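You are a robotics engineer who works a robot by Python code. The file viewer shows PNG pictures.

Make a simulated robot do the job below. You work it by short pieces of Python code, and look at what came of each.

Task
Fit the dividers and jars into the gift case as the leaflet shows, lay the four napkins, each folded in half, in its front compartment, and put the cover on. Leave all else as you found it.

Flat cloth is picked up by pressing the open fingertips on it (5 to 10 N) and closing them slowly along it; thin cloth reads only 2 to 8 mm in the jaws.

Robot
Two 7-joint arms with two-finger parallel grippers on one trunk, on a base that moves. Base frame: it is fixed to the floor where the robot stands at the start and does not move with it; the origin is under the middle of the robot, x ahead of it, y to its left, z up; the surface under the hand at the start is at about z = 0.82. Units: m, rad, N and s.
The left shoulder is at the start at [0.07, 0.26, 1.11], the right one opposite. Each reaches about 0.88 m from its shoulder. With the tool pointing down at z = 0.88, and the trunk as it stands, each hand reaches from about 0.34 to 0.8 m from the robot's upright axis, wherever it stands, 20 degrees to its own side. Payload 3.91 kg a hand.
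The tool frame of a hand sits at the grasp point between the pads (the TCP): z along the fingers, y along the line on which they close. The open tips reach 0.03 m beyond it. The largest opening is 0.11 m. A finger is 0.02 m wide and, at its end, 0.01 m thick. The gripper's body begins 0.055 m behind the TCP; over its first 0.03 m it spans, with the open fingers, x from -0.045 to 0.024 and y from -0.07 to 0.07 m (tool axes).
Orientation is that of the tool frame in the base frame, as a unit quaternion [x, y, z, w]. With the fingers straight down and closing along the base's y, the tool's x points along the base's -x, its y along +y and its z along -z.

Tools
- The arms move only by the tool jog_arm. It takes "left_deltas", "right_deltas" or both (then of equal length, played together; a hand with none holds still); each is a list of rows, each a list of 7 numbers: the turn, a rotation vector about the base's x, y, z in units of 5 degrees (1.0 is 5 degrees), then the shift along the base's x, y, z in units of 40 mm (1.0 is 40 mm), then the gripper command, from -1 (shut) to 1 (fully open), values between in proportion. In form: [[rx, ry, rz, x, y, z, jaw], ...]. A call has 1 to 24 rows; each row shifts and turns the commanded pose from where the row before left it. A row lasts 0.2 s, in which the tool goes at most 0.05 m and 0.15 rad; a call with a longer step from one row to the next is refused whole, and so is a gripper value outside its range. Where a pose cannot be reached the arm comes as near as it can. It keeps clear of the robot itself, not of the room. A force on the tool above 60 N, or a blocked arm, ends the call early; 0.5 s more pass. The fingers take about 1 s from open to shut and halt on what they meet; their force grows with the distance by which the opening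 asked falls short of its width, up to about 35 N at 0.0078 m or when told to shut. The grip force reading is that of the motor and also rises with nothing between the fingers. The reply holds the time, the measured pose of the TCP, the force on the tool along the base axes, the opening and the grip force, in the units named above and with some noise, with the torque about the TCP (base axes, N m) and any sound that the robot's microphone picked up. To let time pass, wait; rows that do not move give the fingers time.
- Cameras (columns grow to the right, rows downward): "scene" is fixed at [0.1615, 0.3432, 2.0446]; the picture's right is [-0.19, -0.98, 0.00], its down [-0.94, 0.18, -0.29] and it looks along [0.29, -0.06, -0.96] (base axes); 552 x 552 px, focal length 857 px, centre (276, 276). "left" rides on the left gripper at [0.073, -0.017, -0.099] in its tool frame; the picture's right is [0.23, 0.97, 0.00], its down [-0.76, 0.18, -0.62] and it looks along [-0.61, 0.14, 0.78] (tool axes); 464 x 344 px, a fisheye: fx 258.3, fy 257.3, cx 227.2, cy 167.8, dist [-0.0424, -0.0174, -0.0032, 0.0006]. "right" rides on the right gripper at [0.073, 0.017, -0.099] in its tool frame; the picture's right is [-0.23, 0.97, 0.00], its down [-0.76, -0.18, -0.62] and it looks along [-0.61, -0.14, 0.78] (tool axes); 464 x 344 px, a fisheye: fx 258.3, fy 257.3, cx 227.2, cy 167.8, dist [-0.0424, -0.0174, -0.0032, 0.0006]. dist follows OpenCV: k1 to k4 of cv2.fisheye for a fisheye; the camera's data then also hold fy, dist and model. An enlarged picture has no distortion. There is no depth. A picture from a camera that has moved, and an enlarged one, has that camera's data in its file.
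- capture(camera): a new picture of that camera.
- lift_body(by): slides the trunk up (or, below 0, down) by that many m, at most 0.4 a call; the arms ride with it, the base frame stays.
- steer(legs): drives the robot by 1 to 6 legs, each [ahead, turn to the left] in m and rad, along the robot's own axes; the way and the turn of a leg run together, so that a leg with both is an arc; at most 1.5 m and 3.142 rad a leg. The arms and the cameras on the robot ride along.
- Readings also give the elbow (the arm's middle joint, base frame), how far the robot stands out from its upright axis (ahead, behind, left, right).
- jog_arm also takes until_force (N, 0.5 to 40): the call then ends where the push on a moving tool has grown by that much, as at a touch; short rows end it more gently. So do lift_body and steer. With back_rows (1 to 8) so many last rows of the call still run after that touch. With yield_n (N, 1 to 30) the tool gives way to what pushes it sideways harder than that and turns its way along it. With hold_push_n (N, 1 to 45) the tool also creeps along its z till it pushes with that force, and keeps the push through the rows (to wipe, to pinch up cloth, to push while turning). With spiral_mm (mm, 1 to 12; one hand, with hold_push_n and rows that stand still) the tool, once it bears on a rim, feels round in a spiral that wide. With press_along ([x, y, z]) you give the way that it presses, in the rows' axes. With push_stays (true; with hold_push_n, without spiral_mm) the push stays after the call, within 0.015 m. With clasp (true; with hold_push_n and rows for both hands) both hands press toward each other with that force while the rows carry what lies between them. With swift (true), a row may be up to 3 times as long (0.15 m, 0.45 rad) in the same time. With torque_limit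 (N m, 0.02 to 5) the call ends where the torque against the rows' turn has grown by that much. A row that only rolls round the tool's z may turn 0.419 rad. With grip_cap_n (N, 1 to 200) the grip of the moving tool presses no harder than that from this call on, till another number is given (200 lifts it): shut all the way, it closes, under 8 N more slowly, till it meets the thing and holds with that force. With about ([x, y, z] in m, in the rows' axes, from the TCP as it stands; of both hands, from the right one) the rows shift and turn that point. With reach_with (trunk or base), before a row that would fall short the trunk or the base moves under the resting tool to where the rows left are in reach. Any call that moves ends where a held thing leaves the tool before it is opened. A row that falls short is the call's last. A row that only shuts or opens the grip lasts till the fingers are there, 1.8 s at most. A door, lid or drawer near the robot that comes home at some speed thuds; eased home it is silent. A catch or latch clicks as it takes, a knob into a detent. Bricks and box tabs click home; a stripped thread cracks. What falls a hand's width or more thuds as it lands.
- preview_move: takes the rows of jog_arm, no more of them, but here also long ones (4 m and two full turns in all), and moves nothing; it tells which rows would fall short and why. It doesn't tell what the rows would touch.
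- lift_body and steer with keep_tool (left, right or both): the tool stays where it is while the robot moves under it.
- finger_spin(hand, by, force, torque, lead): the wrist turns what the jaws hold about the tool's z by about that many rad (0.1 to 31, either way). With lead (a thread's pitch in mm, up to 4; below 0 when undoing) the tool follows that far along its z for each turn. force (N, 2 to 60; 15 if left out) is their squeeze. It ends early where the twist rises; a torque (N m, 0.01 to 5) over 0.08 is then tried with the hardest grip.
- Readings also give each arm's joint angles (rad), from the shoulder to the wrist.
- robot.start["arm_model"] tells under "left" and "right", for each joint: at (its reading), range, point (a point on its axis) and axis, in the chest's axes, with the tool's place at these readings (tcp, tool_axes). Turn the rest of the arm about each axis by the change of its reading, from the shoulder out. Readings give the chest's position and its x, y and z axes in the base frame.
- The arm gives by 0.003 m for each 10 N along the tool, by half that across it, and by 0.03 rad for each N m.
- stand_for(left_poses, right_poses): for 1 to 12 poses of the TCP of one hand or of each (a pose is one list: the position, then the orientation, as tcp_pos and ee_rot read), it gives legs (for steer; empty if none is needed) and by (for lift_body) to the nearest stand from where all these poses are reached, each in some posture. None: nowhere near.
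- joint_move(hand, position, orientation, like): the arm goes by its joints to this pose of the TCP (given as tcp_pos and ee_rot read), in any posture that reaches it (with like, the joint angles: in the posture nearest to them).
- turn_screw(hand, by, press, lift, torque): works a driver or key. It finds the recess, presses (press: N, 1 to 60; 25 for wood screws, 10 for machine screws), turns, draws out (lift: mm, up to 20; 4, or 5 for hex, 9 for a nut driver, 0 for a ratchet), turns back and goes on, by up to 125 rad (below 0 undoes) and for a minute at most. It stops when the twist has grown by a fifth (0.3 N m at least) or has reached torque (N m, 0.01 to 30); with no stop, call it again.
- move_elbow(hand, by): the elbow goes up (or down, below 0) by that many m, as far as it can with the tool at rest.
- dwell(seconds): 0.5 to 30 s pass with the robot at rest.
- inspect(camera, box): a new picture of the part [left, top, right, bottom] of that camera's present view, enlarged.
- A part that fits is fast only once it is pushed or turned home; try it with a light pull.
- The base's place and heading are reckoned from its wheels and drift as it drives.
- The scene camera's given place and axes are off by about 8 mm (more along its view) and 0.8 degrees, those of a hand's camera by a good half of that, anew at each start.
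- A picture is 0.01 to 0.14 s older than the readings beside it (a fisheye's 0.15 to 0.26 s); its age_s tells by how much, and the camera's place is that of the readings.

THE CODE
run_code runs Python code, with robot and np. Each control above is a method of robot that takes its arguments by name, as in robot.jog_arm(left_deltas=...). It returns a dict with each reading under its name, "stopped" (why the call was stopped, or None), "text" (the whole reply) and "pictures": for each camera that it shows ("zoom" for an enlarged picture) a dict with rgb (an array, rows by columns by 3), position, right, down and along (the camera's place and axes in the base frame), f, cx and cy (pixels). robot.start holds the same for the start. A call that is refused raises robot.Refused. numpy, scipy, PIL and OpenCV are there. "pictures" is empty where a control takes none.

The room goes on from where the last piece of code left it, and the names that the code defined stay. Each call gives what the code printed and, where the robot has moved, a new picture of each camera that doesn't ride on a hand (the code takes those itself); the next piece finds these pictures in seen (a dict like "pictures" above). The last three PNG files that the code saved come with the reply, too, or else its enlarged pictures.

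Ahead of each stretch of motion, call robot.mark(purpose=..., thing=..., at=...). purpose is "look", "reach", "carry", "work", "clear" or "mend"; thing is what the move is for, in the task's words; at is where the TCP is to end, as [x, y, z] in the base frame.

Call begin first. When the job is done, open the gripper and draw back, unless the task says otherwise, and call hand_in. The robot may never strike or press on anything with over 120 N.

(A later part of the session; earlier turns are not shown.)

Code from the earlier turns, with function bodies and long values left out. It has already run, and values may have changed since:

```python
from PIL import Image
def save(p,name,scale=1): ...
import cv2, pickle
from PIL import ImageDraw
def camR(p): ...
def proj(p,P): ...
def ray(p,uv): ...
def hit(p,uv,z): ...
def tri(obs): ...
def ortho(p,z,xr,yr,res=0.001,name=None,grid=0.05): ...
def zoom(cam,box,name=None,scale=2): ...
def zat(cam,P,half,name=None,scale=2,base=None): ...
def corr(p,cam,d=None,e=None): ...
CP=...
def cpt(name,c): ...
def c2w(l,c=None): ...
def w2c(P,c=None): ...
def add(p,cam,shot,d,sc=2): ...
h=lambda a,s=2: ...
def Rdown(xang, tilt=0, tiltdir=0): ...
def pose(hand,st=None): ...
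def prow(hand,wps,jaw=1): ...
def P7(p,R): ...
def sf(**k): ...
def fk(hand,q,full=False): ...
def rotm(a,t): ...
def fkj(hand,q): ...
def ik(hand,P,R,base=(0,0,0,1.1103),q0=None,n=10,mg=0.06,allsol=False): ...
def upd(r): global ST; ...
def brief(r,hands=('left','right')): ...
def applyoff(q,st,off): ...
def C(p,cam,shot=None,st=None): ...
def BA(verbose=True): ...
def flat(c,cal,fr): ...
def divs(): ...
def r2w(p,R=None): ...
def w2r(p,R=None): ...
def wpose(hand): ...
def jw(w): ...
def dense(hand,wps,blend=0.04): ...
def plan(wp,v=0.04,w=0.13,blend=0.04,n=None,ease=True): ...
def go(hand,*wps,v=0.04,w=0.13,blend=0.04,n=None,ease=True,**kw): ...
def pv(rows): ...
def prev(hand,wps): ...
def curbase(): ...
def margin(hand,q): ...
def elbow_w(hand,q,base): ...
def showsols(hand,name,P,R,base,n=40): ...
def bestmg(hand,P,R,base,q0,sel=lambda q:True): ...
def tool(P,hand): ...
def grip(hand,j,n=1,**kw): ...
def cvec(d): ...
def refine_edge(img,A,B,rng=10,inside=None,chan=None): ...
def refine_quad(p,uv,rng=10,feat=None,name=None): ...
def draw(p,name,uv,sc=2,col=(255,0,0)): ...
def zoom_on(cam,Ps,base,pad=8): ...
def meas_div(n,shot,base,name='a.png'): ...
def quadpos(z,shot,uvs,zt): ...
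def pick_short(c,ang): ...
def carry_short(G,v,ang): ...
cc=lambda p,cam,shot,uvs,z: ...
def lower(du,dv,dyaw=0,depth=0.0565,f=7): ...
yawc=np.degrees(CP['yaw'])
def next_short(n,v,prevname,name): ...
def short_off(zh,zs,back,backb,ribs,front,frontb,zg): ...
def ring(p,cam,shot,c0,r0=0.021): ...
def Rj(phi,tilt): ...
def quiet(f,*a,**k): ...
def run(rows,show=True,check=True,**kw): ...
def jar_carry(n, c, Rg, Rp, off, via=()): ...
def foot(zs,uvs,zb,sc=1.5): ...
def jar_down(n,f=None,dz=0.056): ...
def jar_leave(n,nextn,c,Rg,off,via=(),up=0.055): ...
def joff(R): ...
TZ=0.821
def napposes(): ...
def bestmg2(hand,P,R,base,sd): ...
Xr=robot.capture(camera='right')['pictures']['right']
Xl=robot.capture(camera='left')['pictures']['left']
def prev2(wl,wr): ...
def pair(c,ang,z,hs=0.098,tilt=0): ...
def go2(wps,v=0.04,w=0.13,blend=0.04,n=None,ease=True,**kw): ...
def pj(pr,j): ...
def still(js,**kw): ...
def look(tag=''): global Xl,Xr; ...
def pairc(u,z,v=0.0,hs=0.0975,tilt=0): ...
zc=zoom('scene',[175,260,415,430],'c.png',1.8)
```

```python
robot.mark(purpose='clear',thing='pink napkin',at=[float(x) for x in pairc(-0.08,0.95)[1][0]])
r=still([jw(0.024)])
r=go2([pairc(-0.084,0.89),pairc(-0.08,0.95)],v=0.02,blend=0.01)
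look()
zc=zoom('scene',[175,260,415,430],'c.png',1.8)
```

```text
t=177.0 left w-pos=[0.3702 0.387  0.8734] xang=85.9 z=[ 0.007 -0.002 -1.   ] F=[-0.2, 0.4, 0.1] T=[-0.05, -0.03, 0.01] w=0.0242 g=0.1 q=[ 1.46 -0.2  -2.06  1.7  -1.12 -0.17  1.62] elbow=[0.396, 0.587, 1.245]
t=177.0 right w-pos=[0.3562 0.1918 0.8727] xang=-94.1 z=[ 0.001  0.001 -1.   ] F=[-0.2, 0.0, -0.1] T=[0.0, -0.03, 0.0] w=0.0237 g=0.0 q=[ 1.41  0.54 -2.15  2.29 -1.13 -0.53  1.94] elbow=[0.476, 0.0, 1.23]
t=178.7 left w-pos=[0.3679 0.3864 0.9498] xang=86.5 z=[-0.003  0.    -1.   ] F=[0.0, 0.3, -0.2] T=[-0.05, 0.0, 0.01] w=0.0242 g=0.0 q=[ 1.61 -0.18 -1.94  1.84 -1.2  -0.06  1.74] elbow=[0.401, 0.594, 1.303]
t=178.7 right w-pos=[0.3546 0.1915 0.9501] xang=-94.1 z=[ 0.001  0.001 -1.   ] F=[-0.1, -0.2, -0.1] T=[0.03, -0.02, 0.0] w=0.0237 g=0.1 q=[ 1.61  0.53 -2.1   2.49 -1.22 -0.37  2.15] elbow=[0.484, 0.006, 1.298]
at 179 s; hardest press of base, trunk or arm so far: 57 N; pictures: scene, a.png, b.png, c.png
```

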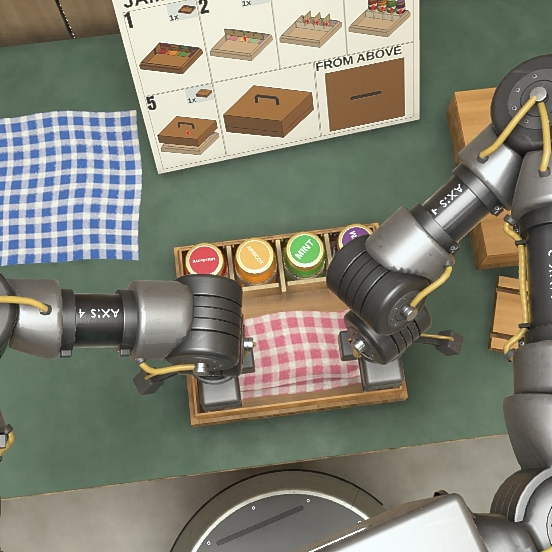

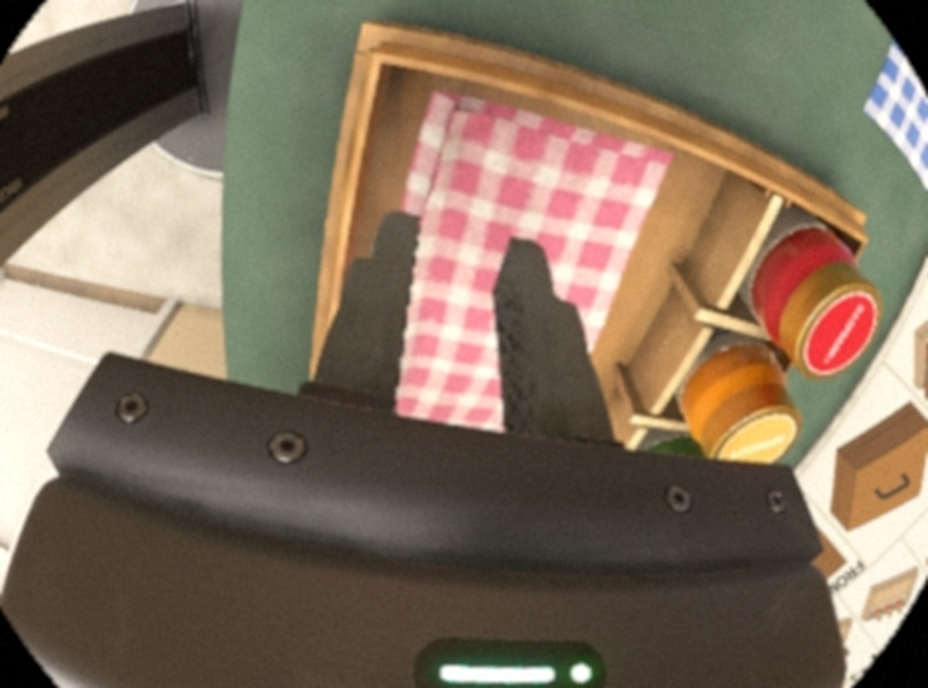

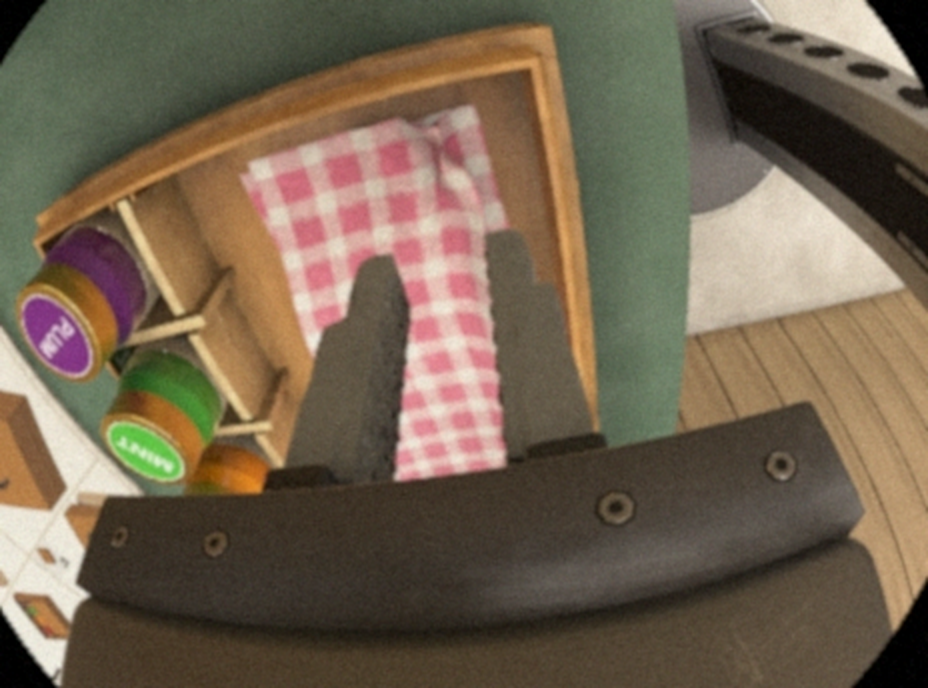

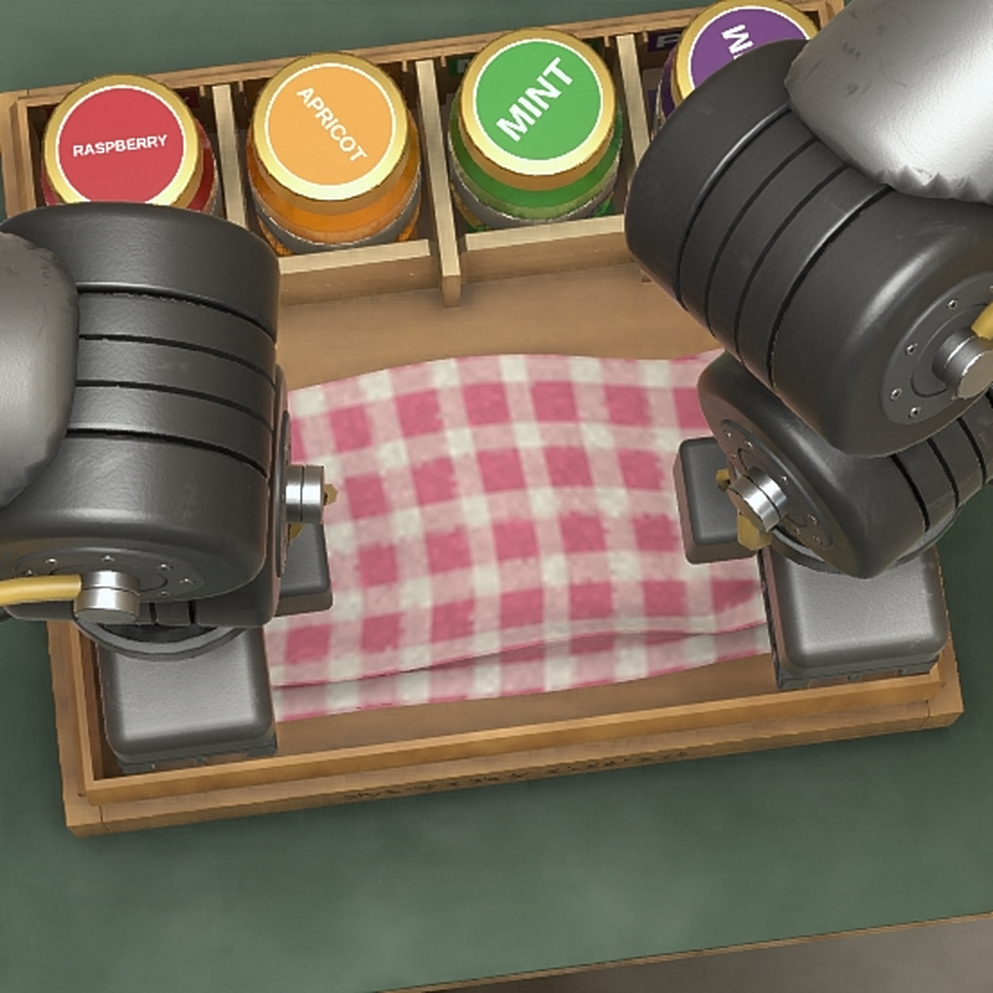

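```python
def orthoc(p,z,ur,vr,res=0.0004,name=None):
    us=np.arange(ur[1],ur[0],-res); vs=np.arange(vr[1],vr[0],-res); U,V=np.meshgrid(us,vs,indexing='ij')
    s,k=np.sin(CP['yaw']),np.cos(CP['yaw']); P=np.stack([CP['cx']+k*U-s*V,CP['cy']+s*U+k*V,np.full_like(U,z)],-1)
    uv=(proj(p,P)-0.5).astype(np.float32); im=cv2.remap(np.asarray(p['rgb']).astype(np.uint8),uv[...,0],uv[...,1],cv2.INTER_CUBIC)
    I=Image.fromarray(im); d=ImageDraw.Draw(I,'RGBA')
    for x in np.arange(np.ceil(ur[0]/.02)*.02,ur[1],.02):
        r_=(ur[1]-x)/res; d.line([(0,r_),(I.width,r_)],fill=(0,255,255,60)); d.text((2,r_),'%.2f'%x,fill=(255,255,0,255))
    for y in np.arange(np.ceil(vr[0]/.02)*.02,vr[1],.02):
        c_=(vr[1]-y)/res; d.line([(c_,0),(c_,I.height)],fill=(0,255,255,60)); d.text((c_+2,2),'%.2f'%y,fill=(255,255,0,255))
    if name: I.save(name)
    return I
za=zoom('left',[180,30,350,200],'a.png',2); zb=zoom('right',[110,35,270,195],'b.png',2)
I1=orthoc(C(za,'left'),CP['zf']+0.002,(-0.13,0.06),(0.0,0.15)); I2=orthoc(C(zb,'right'),CP['zf']+0.002,(-0.13,0.06),(-0.15,0.0))
I=Image.new('RGB',(I1.width+I2.width,I1.height)); I.paste(I1,(0,0)); I.paste(I2,(I1.width,0)); I.save('c.png')
```

```text
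at 179 s; hardest press of base, trunk or arm so far: 57 N; pictures: a.png, b.png, c.png
```

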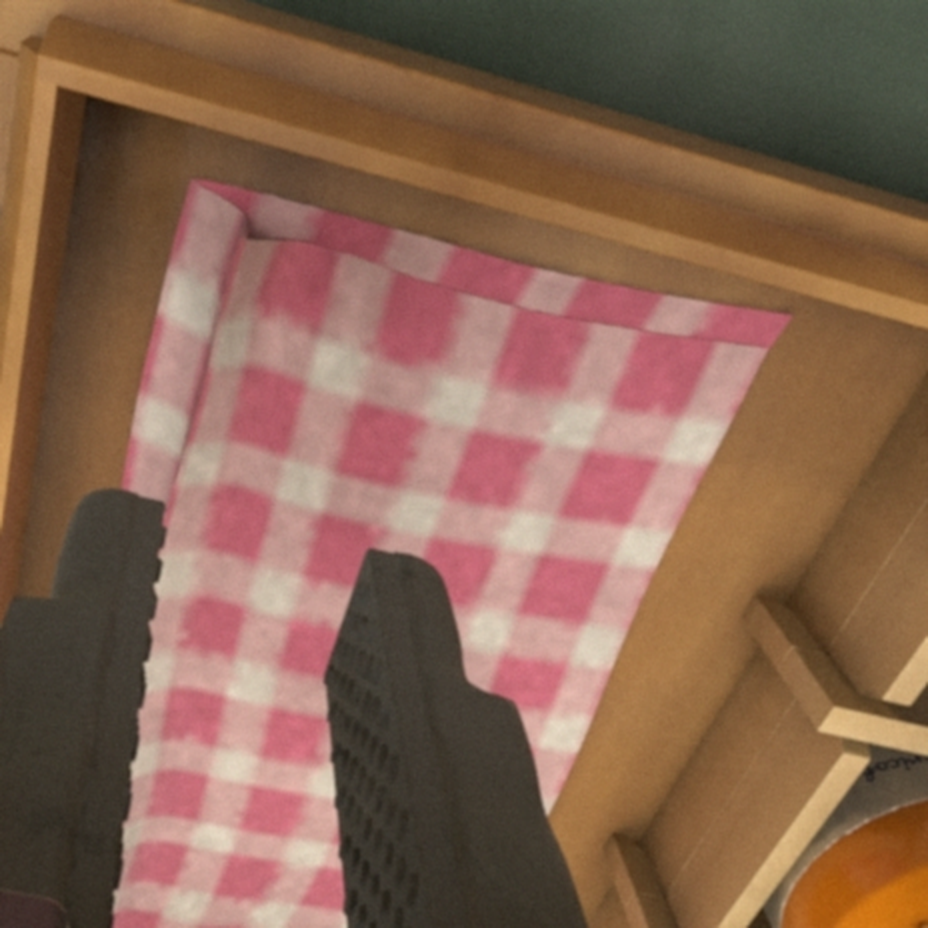

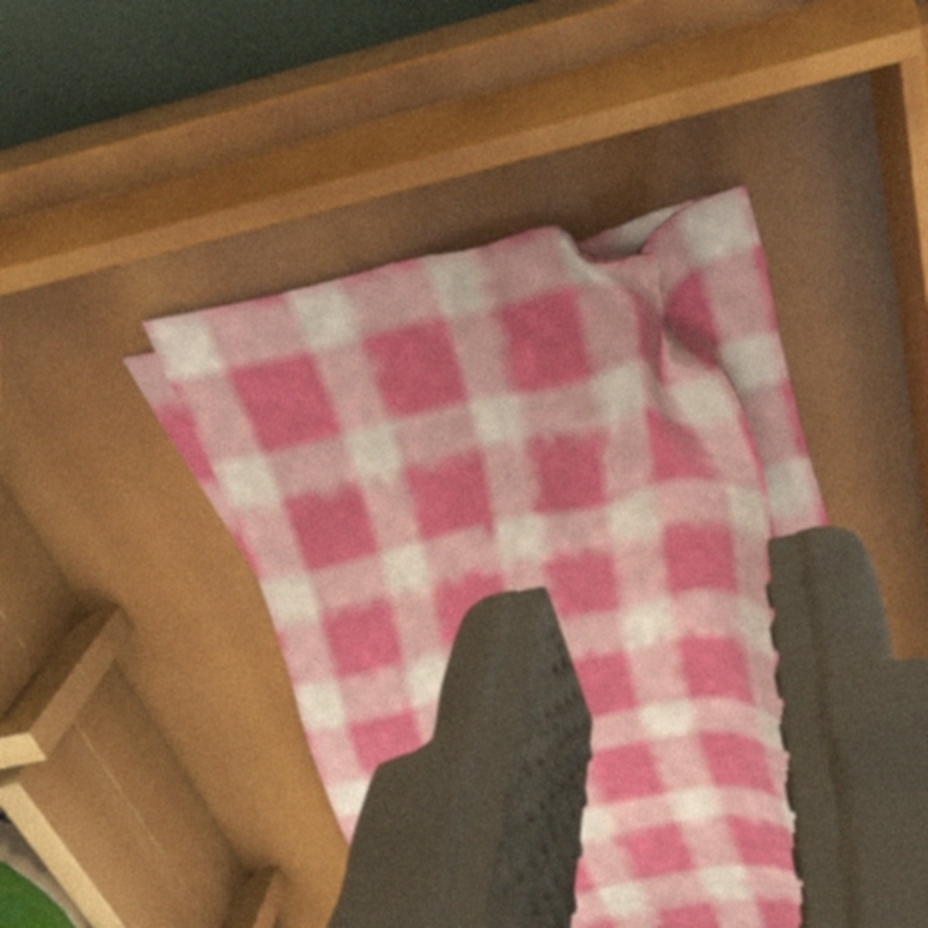

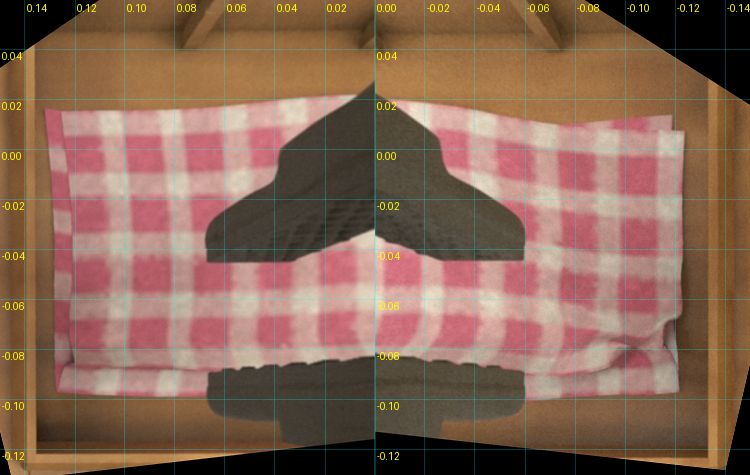

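```python
pb=np.array([0.627,0.601,0.8545]); Rb=Rdown(-7,19,-7)
robot.mark(purpose='reach',thing='blue napkin',at=[float(x) for x in pb])
pl,Rl=wpose('left'); pr,Rr=wpose('right')
rows=plan({'left':[((0.42,0.50,0.97),Rdown(55),jw(0.06)),(pb+[-0.012,0,0.06],Rb,1.0),(pb,Rb,1.0)],
           'right':[((0.40,0.25,0.975),Rdown(-94),jw(0.034)),((0.45,0.36,0.99),Rdown(-94),jw(0.034)),((0.452,0.385,0.99),Rdown(-94),jw(0.034))]},blend=0.04)
r=run(rows)
pe=np.array([0.365,0.612,0.8545]); Re=Rdown(-4,19,-4)
rows=plan({'left':[(pe,Re,1.0)]},v=0.02); pv(rows)
```

```text
t=182.4 left w-pos=[0.627  0.6011 0.8545] xang=-7.2 z=[ 0.328 -0.035 -0.944] F=[-0.4, 0.3, 0.0] T=[-0.05, -0.03, -0.01] w=0.1099 g=0.1 q=[ 1.44  0.14 -2.17  1.09 -0.71 -0.07 -0.84] elbow=[0.384, 0.715, 1.235]
t=182.4 right w-pos=[0.4519 0.3862 0.9898] xang=-94.1 z=[ 0.001  0.001 -1.   ] F=[0.1, -0.1, 0.1] T=[0.02, 0.01, 0.01] w=0.0327 g=0.1 q=[ 1.7   0.12 -1.93  1.86 -1.2   0.03  1.99] elbow=[0.493, 0.161, 1.34]
every row is in reach 15
at 182 s; hardest press of base, trunk or arm so far: 57 N; pictures: scene
```

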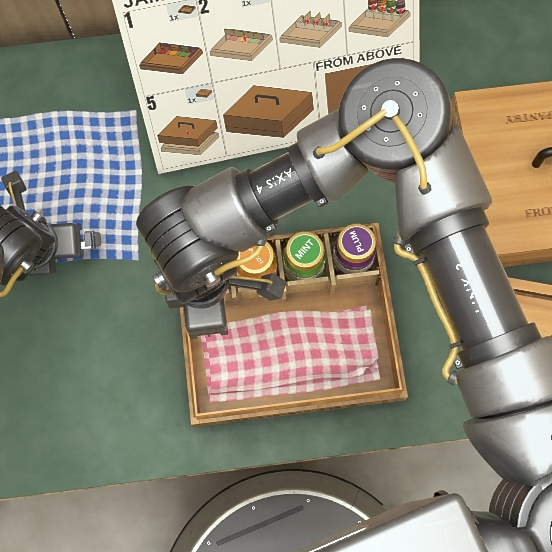

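```python
robot.mark(purpose='work',thing='blue napkin',at=[float(x) for x in pe])
rows['left']=[[0,0,0,0,0,0,1.0]]*3+rows['left']
r=run(rows,hold_push_n=4)
look()
ortho(C(Xr,'right'),TZ+0.001,(0.25,0.7),(0.4,0.85),0.0005,'b.png')
```

```text
t=186.5 left w-pos=[0.3837 0.6077 0.8516] xang=-3.8 z=[ 0.372 -0.029 -0.928] F=[22.4, -1.8, 35.3] T=[0.07, -0.73, -0.1] w=0.1099 g=0.1 q=[ 1.4   0.46 -2.19  2.08 -0.84 -0.82 -0.4 ] elbow=[0.331, 0.826, 1.221]
at 186 s; hardest press of base, trunk or arm so far: 57 N; pictures: scene, a.png, b.png
```

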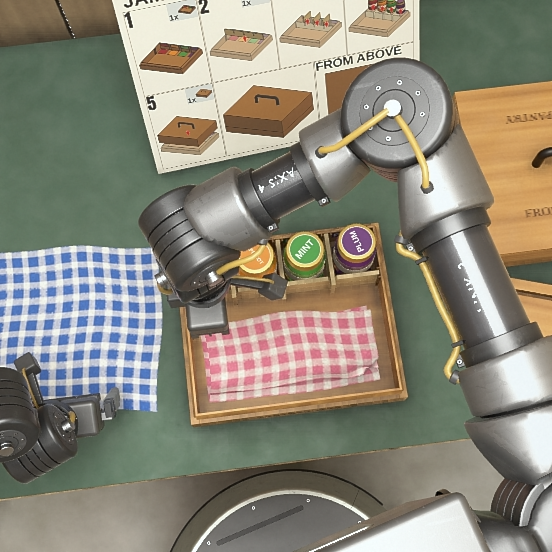

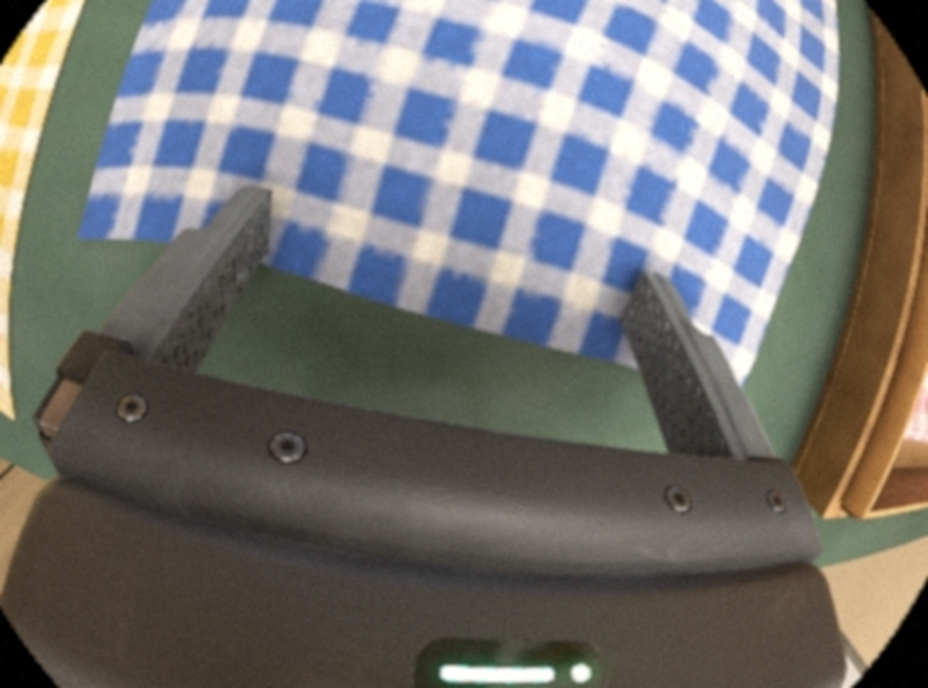

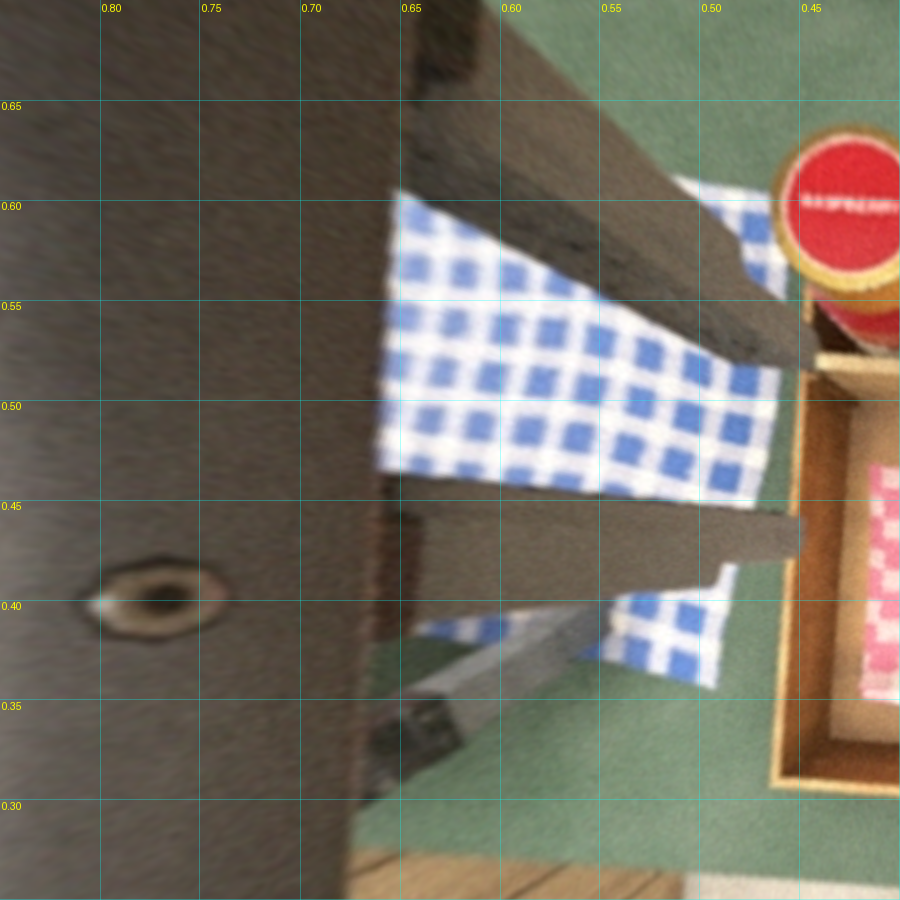

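```python
robot.mark(purpose='reach',thing='blue napkin',at=[0.50,0.70,0.853])
pl,Rl=wpose('left')
r=go('left',(pl+[0.008,0,0.025],Rl,1.0),(pl+[0.02,0.015,0.075],Rdown(5,15,0),0.8),((0.50,0.705,0.99),Rdown(84),jw(0.034)),blend=0.02)
look()
ortho(C(Xl,'left'),TZ+0.001,(0.25,0.7),(0.4,0.85),0.0005,'a.png')
S_=robot.capture(camera='scene')['pictures']['scene']
ortho(C(S_,'scene'),TZ+0.001,(0.25,0.7),(0.4,0.85),0.0005,'b.png')
```

```text
t=190.1 left w-pos=[0.4876 0.7087 0.9751] xang=84.0 z=[-0.007 -0.052 -0.999] F=[0.1, 0.2, -0.1] T=[-0.04, 0.02, 0.0] w=0.0329 g=0.1 q=[ 1.66  0.55 -1.96  1.62 -1.18  0.1   0.76] elbow=[0.321, 0.853, 1.32]
at 190 s; hardest press of base, trunk or arm so far: 57 N; pictures: scene, a.png, b.png
```

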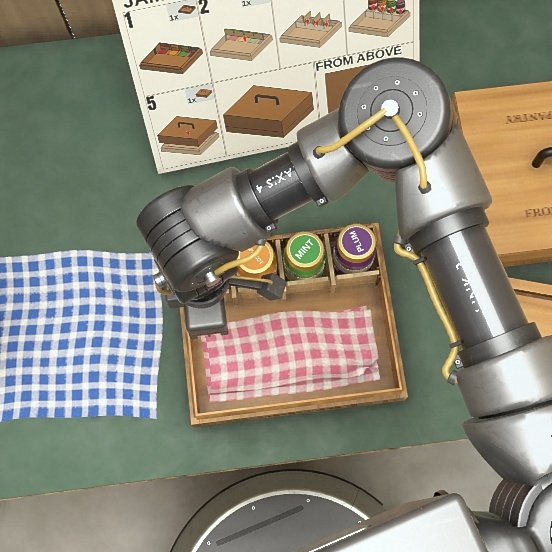

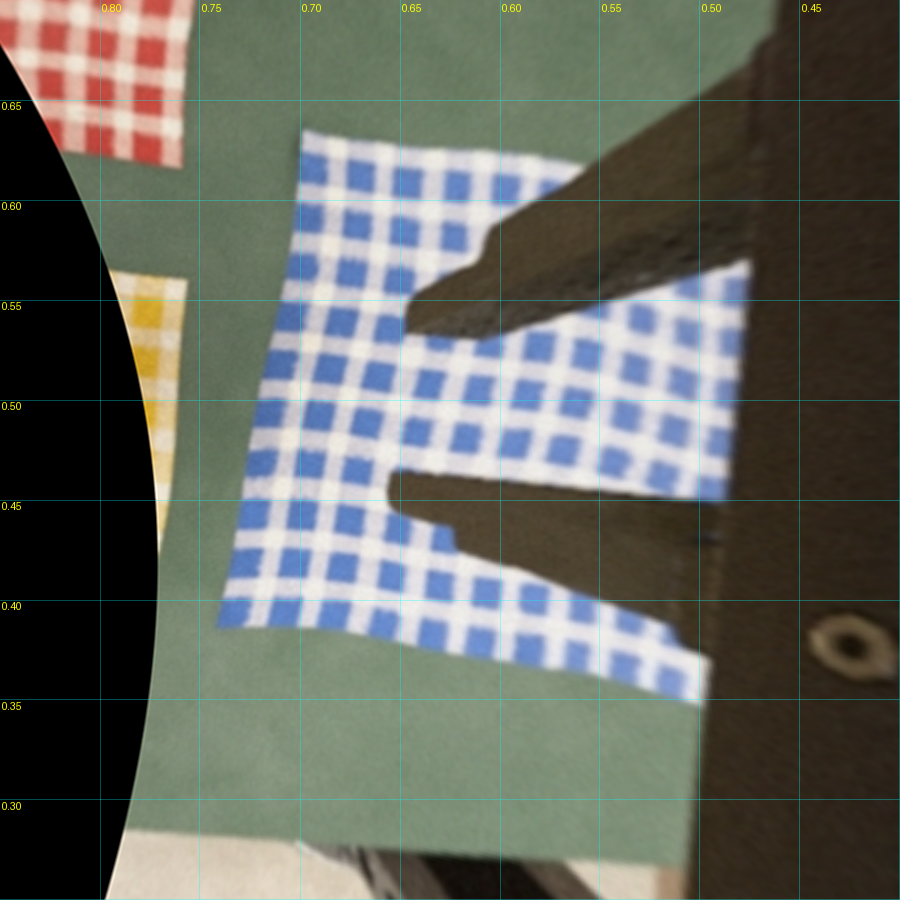

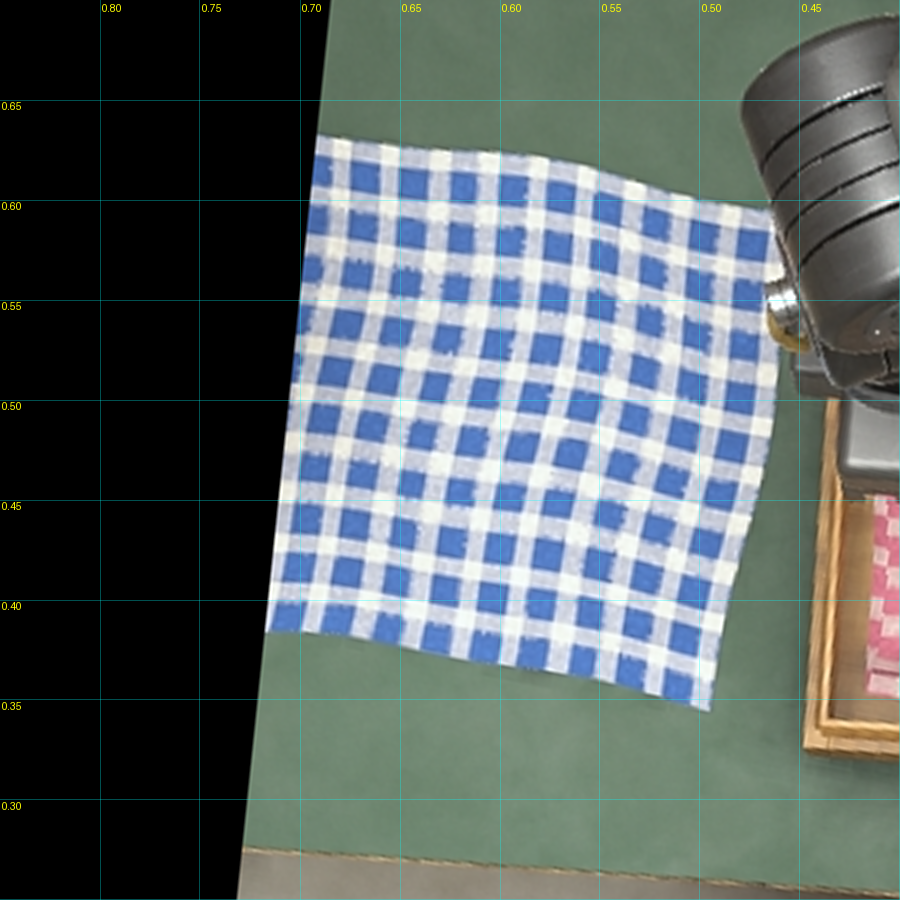

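```python
W0=0.034
def pinch(name,cN,aN,via=None):
    pr_=pair(cN,aN,0.853)[1][0]
    robot.mark(purpose='reach',thing=name,at=[float(x) for x in pr_])
    r=go2([pj(via or pair(cN,aN,0.94),jw(W0)),pj(pair(cN,aN,0.856),jw(W0))],v=0.03,blend=0.03)
    if r is None or r['stopped']: return
    robot.mark(purpose='work',thing=name,at=[float(x) for x in pr_])
    r=still([jw(W0)]*4+[jw(0.027),jw(0.020),jw(0.013),-1,-1],hold_push_n=7)
    zoom('left',[170,40,300,170],'a.png',1.5); zoom('right',[150,55,280,185],'b.png',1.5)
    return r
cN=(0.4905,0.5955); aN=-9.8
pv_=pair(cN,aN,0.95)
r=pinch('blue napkin',cN,aN,via=((pv_[0][0]+[0,0.003,-0.02],pv_[0][1]),(pv_[1][0]+[0,-0.003,0.01],pv_[1][1])))
```

```text
t=192.6 left w-pos=[0.5069 0.6924 0.8557] xang=79.9 z=[ 0.007 -0.005 -1.   ] F=[0.3, 0.1, -0.1] T=[-0.02, 0.05, 0.0] w=0.0329 g=0.0 q=[ 1.46  0.4  -2.07  1.36 -1.01  0.    0.62] elbow=[0.349, 0.805, 1.244]
t=192.6 right w-pos=[0.4736 0.4993 0.8558] xang=-99.6 z=[-0.003 -0.003 -1.   ] F=[-0.1, -0.2, 0.0] T=[0.02, -0.02, 0.01] w=0.0327 g=0.0 q=[ 1.44 -0.24 -2.11  1.17 -1.05  0.08  1.82] elbow=[0.448, 0.287, 1.236]
t=195.1 left w-pos=[0.5069 0.6916 0.85  ] xang=80.1 z=[ 0.003  0.003 -1.   ] F=[0.0, 0.3, 6.4] T=[-0.02, 0.01, 0.0] w=0.0000 g=27.4 q=[ 1.44  0.39 -2.07  1.33 -1.01  0.    0.61] elbow=[0.35, 0.8, 1.239]
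t=195.1 right w-pos=[0.4729 0.4993 0.8509] xang=-99.6 z=[ 0.     0.003 -1.   ] F=[-0.9, 1.4, 6.8] T=[0.02, 0.04, -0.02] w=0.0018 g=35.3 q=[ 1.43 -0.24 -2.11  1.16 -1.05  0.07  1.81] elbow=[0.447, 0.287, 1.231]
at 195 s; hardest press of base, trunk or arm so far: 57 N; pictures: scene, a.png, b.png
```

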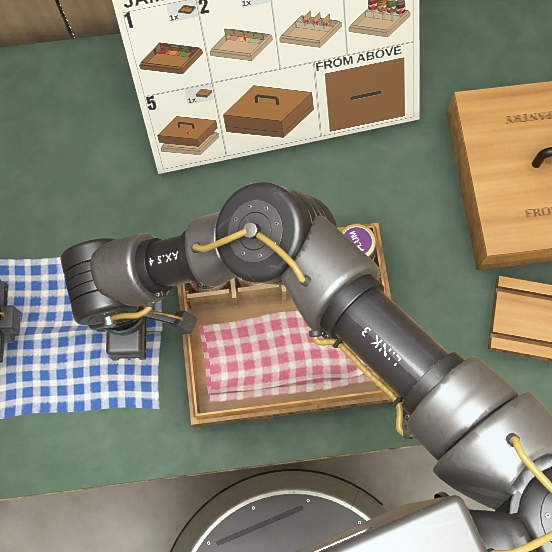

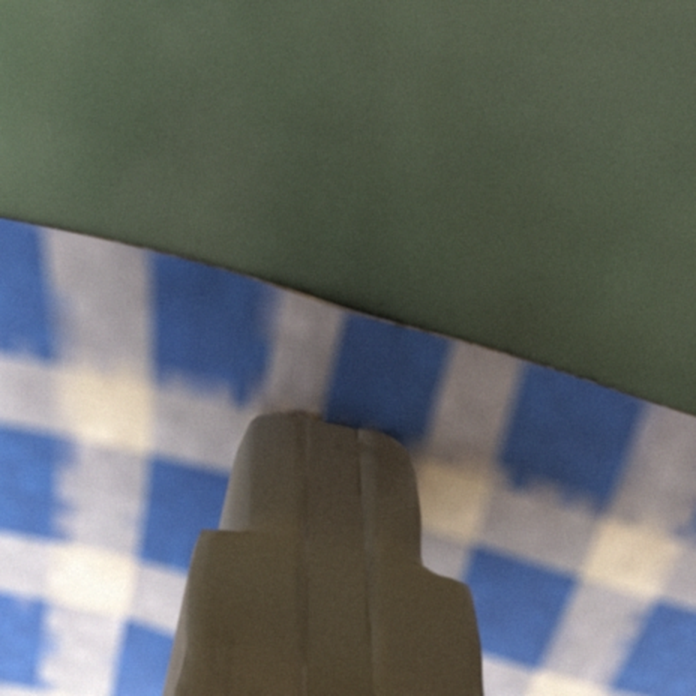

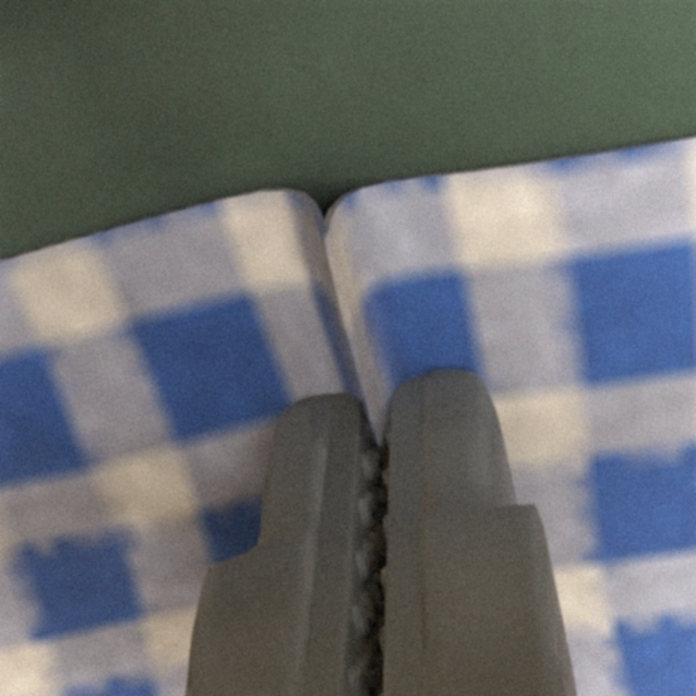

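```python
robot.mark(purpose='mend',thing='blue napkin',at=[0.507,0.692,0.851])
r=run({'left':[[0,0,0,0,0,0.2,-1],[0,0,0,0,0,0,jw(0.040)]]},check=False)
look(); ortho(C(Xl,'left'),TZ+0.001,(0.33,0.68),(0.55,0.8),0.0004,'a.png',0.02)
S_=robot.capture(camera='scene')['pictures']['scene']; zc=zoom('scene',[0,240,190,430],'b.png',1.6)
```

```text
t=196.0 left w-pos=[0.5068 0.6917 0.8549] xang=80.1 z=[ 0.006  0.002 -1.   ] F=[0.2, 0.0, 0.0] T=[-0.01, 0.04, 0.0] w=0.0400 g=0.0 q=[ 1.45  0.39 -2.06  1.35 -1.02  0.    0.62] elbow=[0.35, 0.802, 1.243]
at 196 s; hardest press of base, trunk or arm so far: 57 N; pictures: scene, a.png, b.png
```

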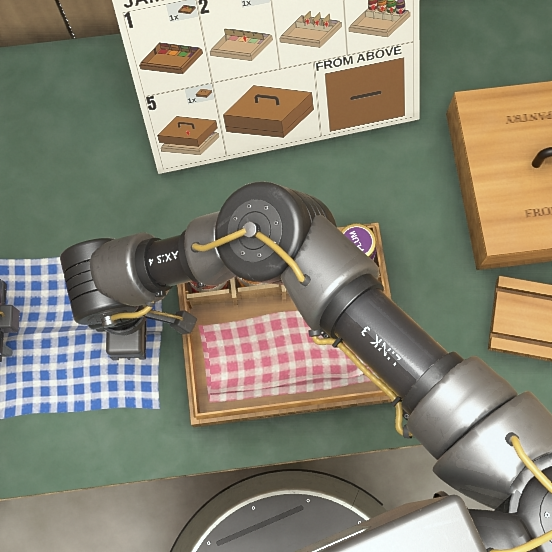

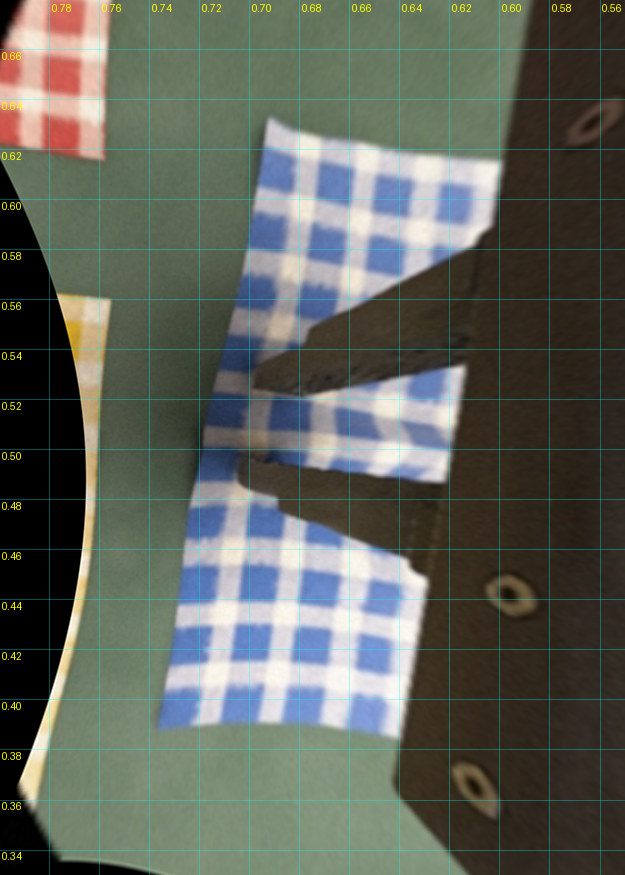

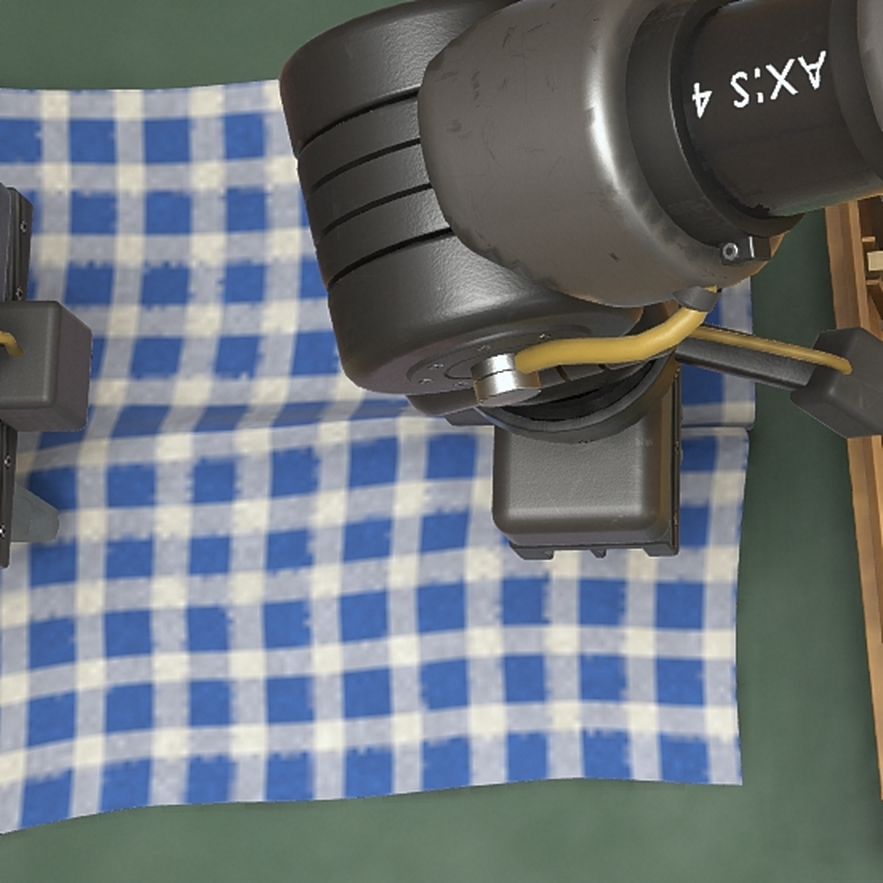

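```python
r=run({'left':[[0,0,0,0,0,0,jw(0.040)]]*5},check=False,hold_push_n=8)
r=run({'left':[[0,0,0,0,0,0,jw(w_)] for w_ in (0.036,0.032,0.028,0.024,0.019,0.014,0,0)]},check=False,hold_push_n=8)
zoom('left',[170,40,300,170],'a.png',1.5);
```

```text
t=197.2 left w-pos=[0.5069 0.6916 0.85  ] xang=80.2 z=[ 0.003  0.003 -1.   ] F=[-0.5, 0.4, 8.8] T=[0.01, 0.09, 0.01] w=0.0400 g=0.0 q=[ 1.44  0.38 -2.06  1.33 -1.02  0.    0.61] elbow=[0.35, 0.8, 1.239]
t=205.0 left w-pos=[0.506  0.6918 0.85  ] xang=80.1 z=[ 0.001 -0.002 -1.   ] F=[-1.9, 0.9, 7.0] T=[0.02, 0.06, 0.01] w=0.0044 g=4.8 q=[ 1.44  0.39 -2.06  1.33 -1.02  0.    0.61] elbow=[0.349, 0.802, 1.238]
at 205 s; hardest press of base, trunk or arm so far: 57 N; pictures: scene, a.png
```

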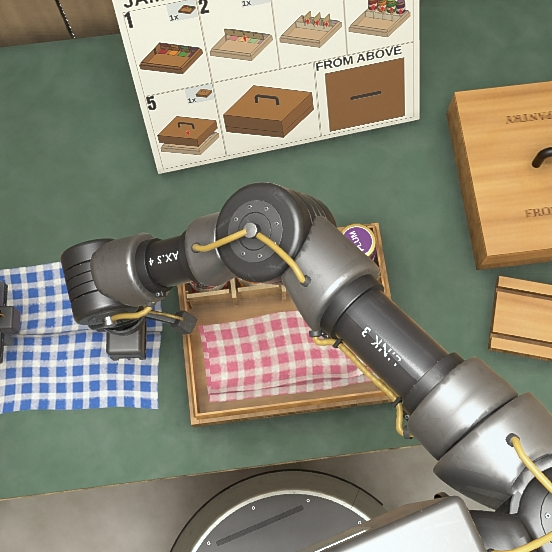

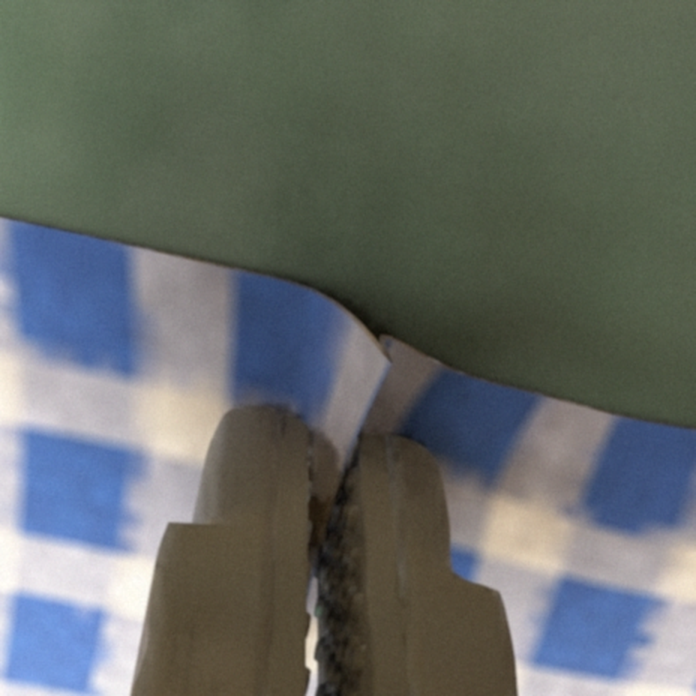

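```python
r=run({'left':[[0,0,0,0,0,0,-1]]*2},check=False,grip_cap_n=30)
```

```text
t=205.7 left w-pos=[0.5056 0.6918 0.85  ] xang=80.2 z=[ 0.002  0.001 -1.   ] F=[-3.0, 0.7, 9.7] T=[0.03, 0.09, 0.02] w=0.0018 g=32.0 q=[ 1.44  0.39 -2.06  1.33 -1.02  0.    0.61] elbow=[0.35, 0.801, 1.238]
at 206 s; hardest press of base, trunk or arm so far: 57 N; pictures: scene
```

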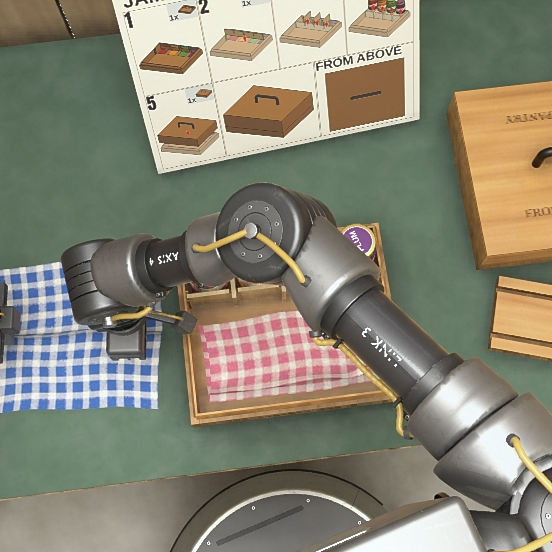

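```python
def carry_nap(name,u0=0.030,z0=0.982):
    robot.mark(purpose='carry',thing=name,at=[float(x) for x in pairc(-0.082,0.876)[1][0]])
    pl,Rl=wpose('left'); pr,Rr=wpose('right'); c=(pl+pr)/2; d=pl-pr; hs_=np.linalg.norm(d[:2])/2-0.0003; a=np.degrees(np.arctan2(d[1],d[0]))-90
    r=go2([pair(c,a,0.93,hs_),pair((0.455,c[1]-0.005),yawc,1.04,hs_),pairc(0.018,1.04,hs=hs_),pairc(u0,z0,hs=hs_)],v=0.028,blend=0.03)
    look(); return hs_
hs_=carry_nap('blue napkin')
```

```text
t=210.4 left w-pos=[0.4793 0.3786 0.9782] xang=85.9 z=[ 0.005 -0.006 -1.   ] F=[-0.1, 0.0, -0.2] T=[-0.01, -0.02, -0.01] w=0.0018 g=32.4 q=[ 1.68 -0.22 -1.97  1.41 -1.17  0.17  1.38] elbow=[0.398, 0.578, 1.3279]
t=210.4 right w-pos=[0.4653 0.1838 0.9782] xang=-94.1 z=[-0.002 -0.004 -1.   ] F=[-0.1, -0.4, 0.3] T=[0.06, -0.02, -0.01] w=0.0018 g=35.5 q=[ 1.74  0.65 -2.06  2.16 -1.18 -0.1   1.72] elbow=[0.467, -0.037, 1.338]
at 210 s; hardest press of base, trunk or arm so far: 57 N; pictures: scene, a.png, b.png
```

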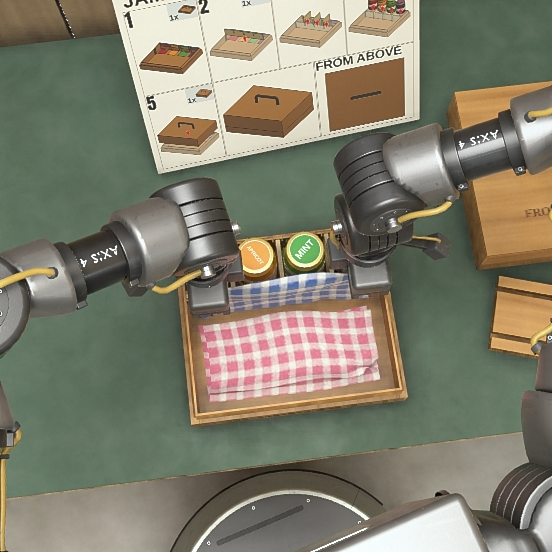

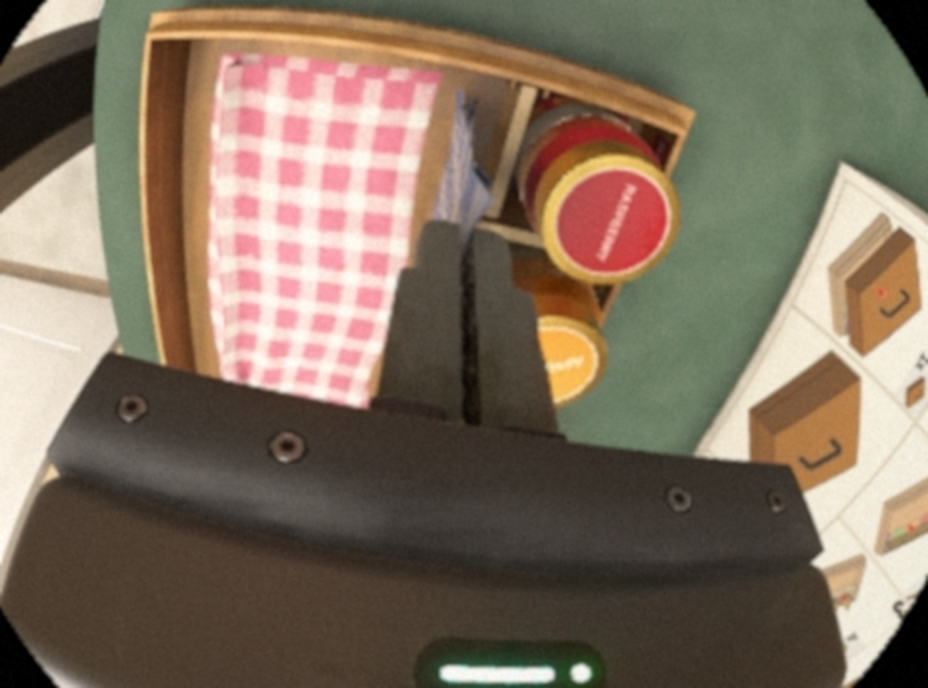

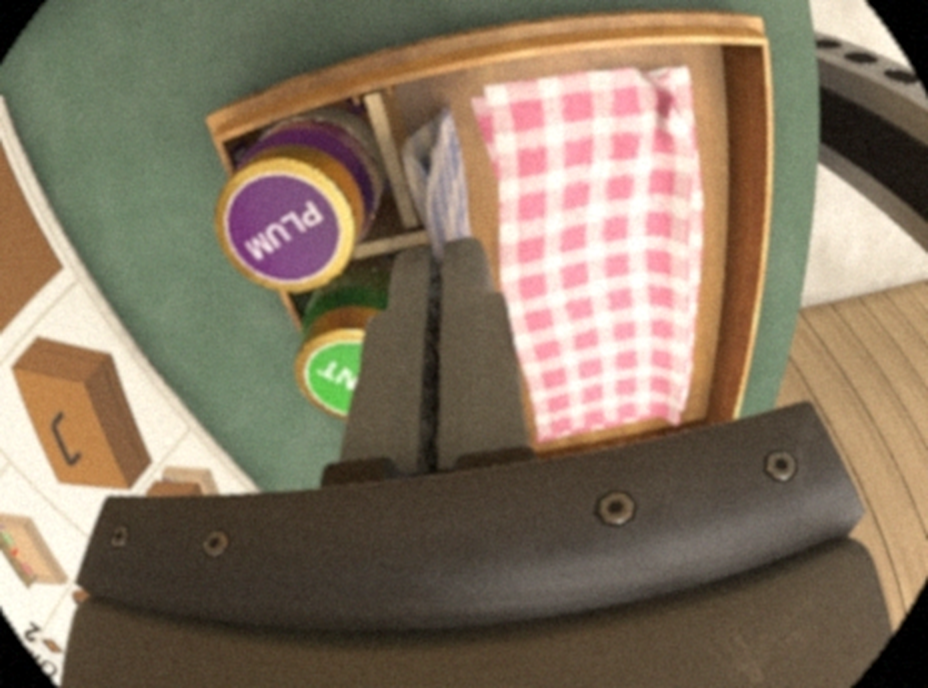

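```python
def lay(hs_,dz=0.0,u0=0.027,ue=-0.081):
    return go2([pairc(u0,0.968+dz,hs=hs_),pairc(u0-0.02,0.954+dz,hs=hs_),pairc(u0-0.066,0.910+dz,hs=hs_),pairc(ue,0.877+dz,hs=hs_)],v=0.012,blend=0.01)
def release(name,hs_,dz=0.0,ue=-0.081):
    robot.mark(purpose='clear',thing=name,at=[float(x) for x in pairc(-0.075,0.95)[1][0]])
    r=still([jw(0.022)],show=False)
    r=go2([pairc(ue-0.005,0.893+dz,hs=hs_),pairc(ue+0.006,0.95,hs=hs_)],v=0.02,blend=0.01)
    look()
    za=zoom('left',[180,30,350,200],'a.png',1.6); zb=zoom('right',[110,35,270,195],'b.png',1.6)
    zc=zoom('scene',[175,260,415,430],'c.png',1.6)
r=lay(hs_)
look(); zc=zoom('scene',[175,260,415,430],'c.png',1.6)
```

```text
t=215.0 left w-pos=[0.3675 0.3863 0.877 ] xang=85.9 z=[-0.003  0.006 -1.   ] F=[-0.1, 0.2, 0.1] T=[-0.04, -0.02, -0.01] w=0.0018 g=31.8 q=[ 1.47 -0.21 -2.06  1.7  -1.12 -0.15  1.63] elbow=[0.397, 0.585, 1.249]
t=215.0 right w-pos=[0.354  0.1919 0.8771] xang=-94.1 z=[ 0.     0.003 -1.   ] F=[0.0, -0.1, -0.1] T=[0.03, -0.02, -0.01] w=0.0018 g=34.5 q=[ 1.43  0.53 -2.16  2.31 -1.13 -0.52  1.96] elbow=[0.478, 0.003, 1.235]
at 215 s; hardest press of base, trunk or arm so far: 57 N; pictures: scene, a.png, b.png, c.png
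```

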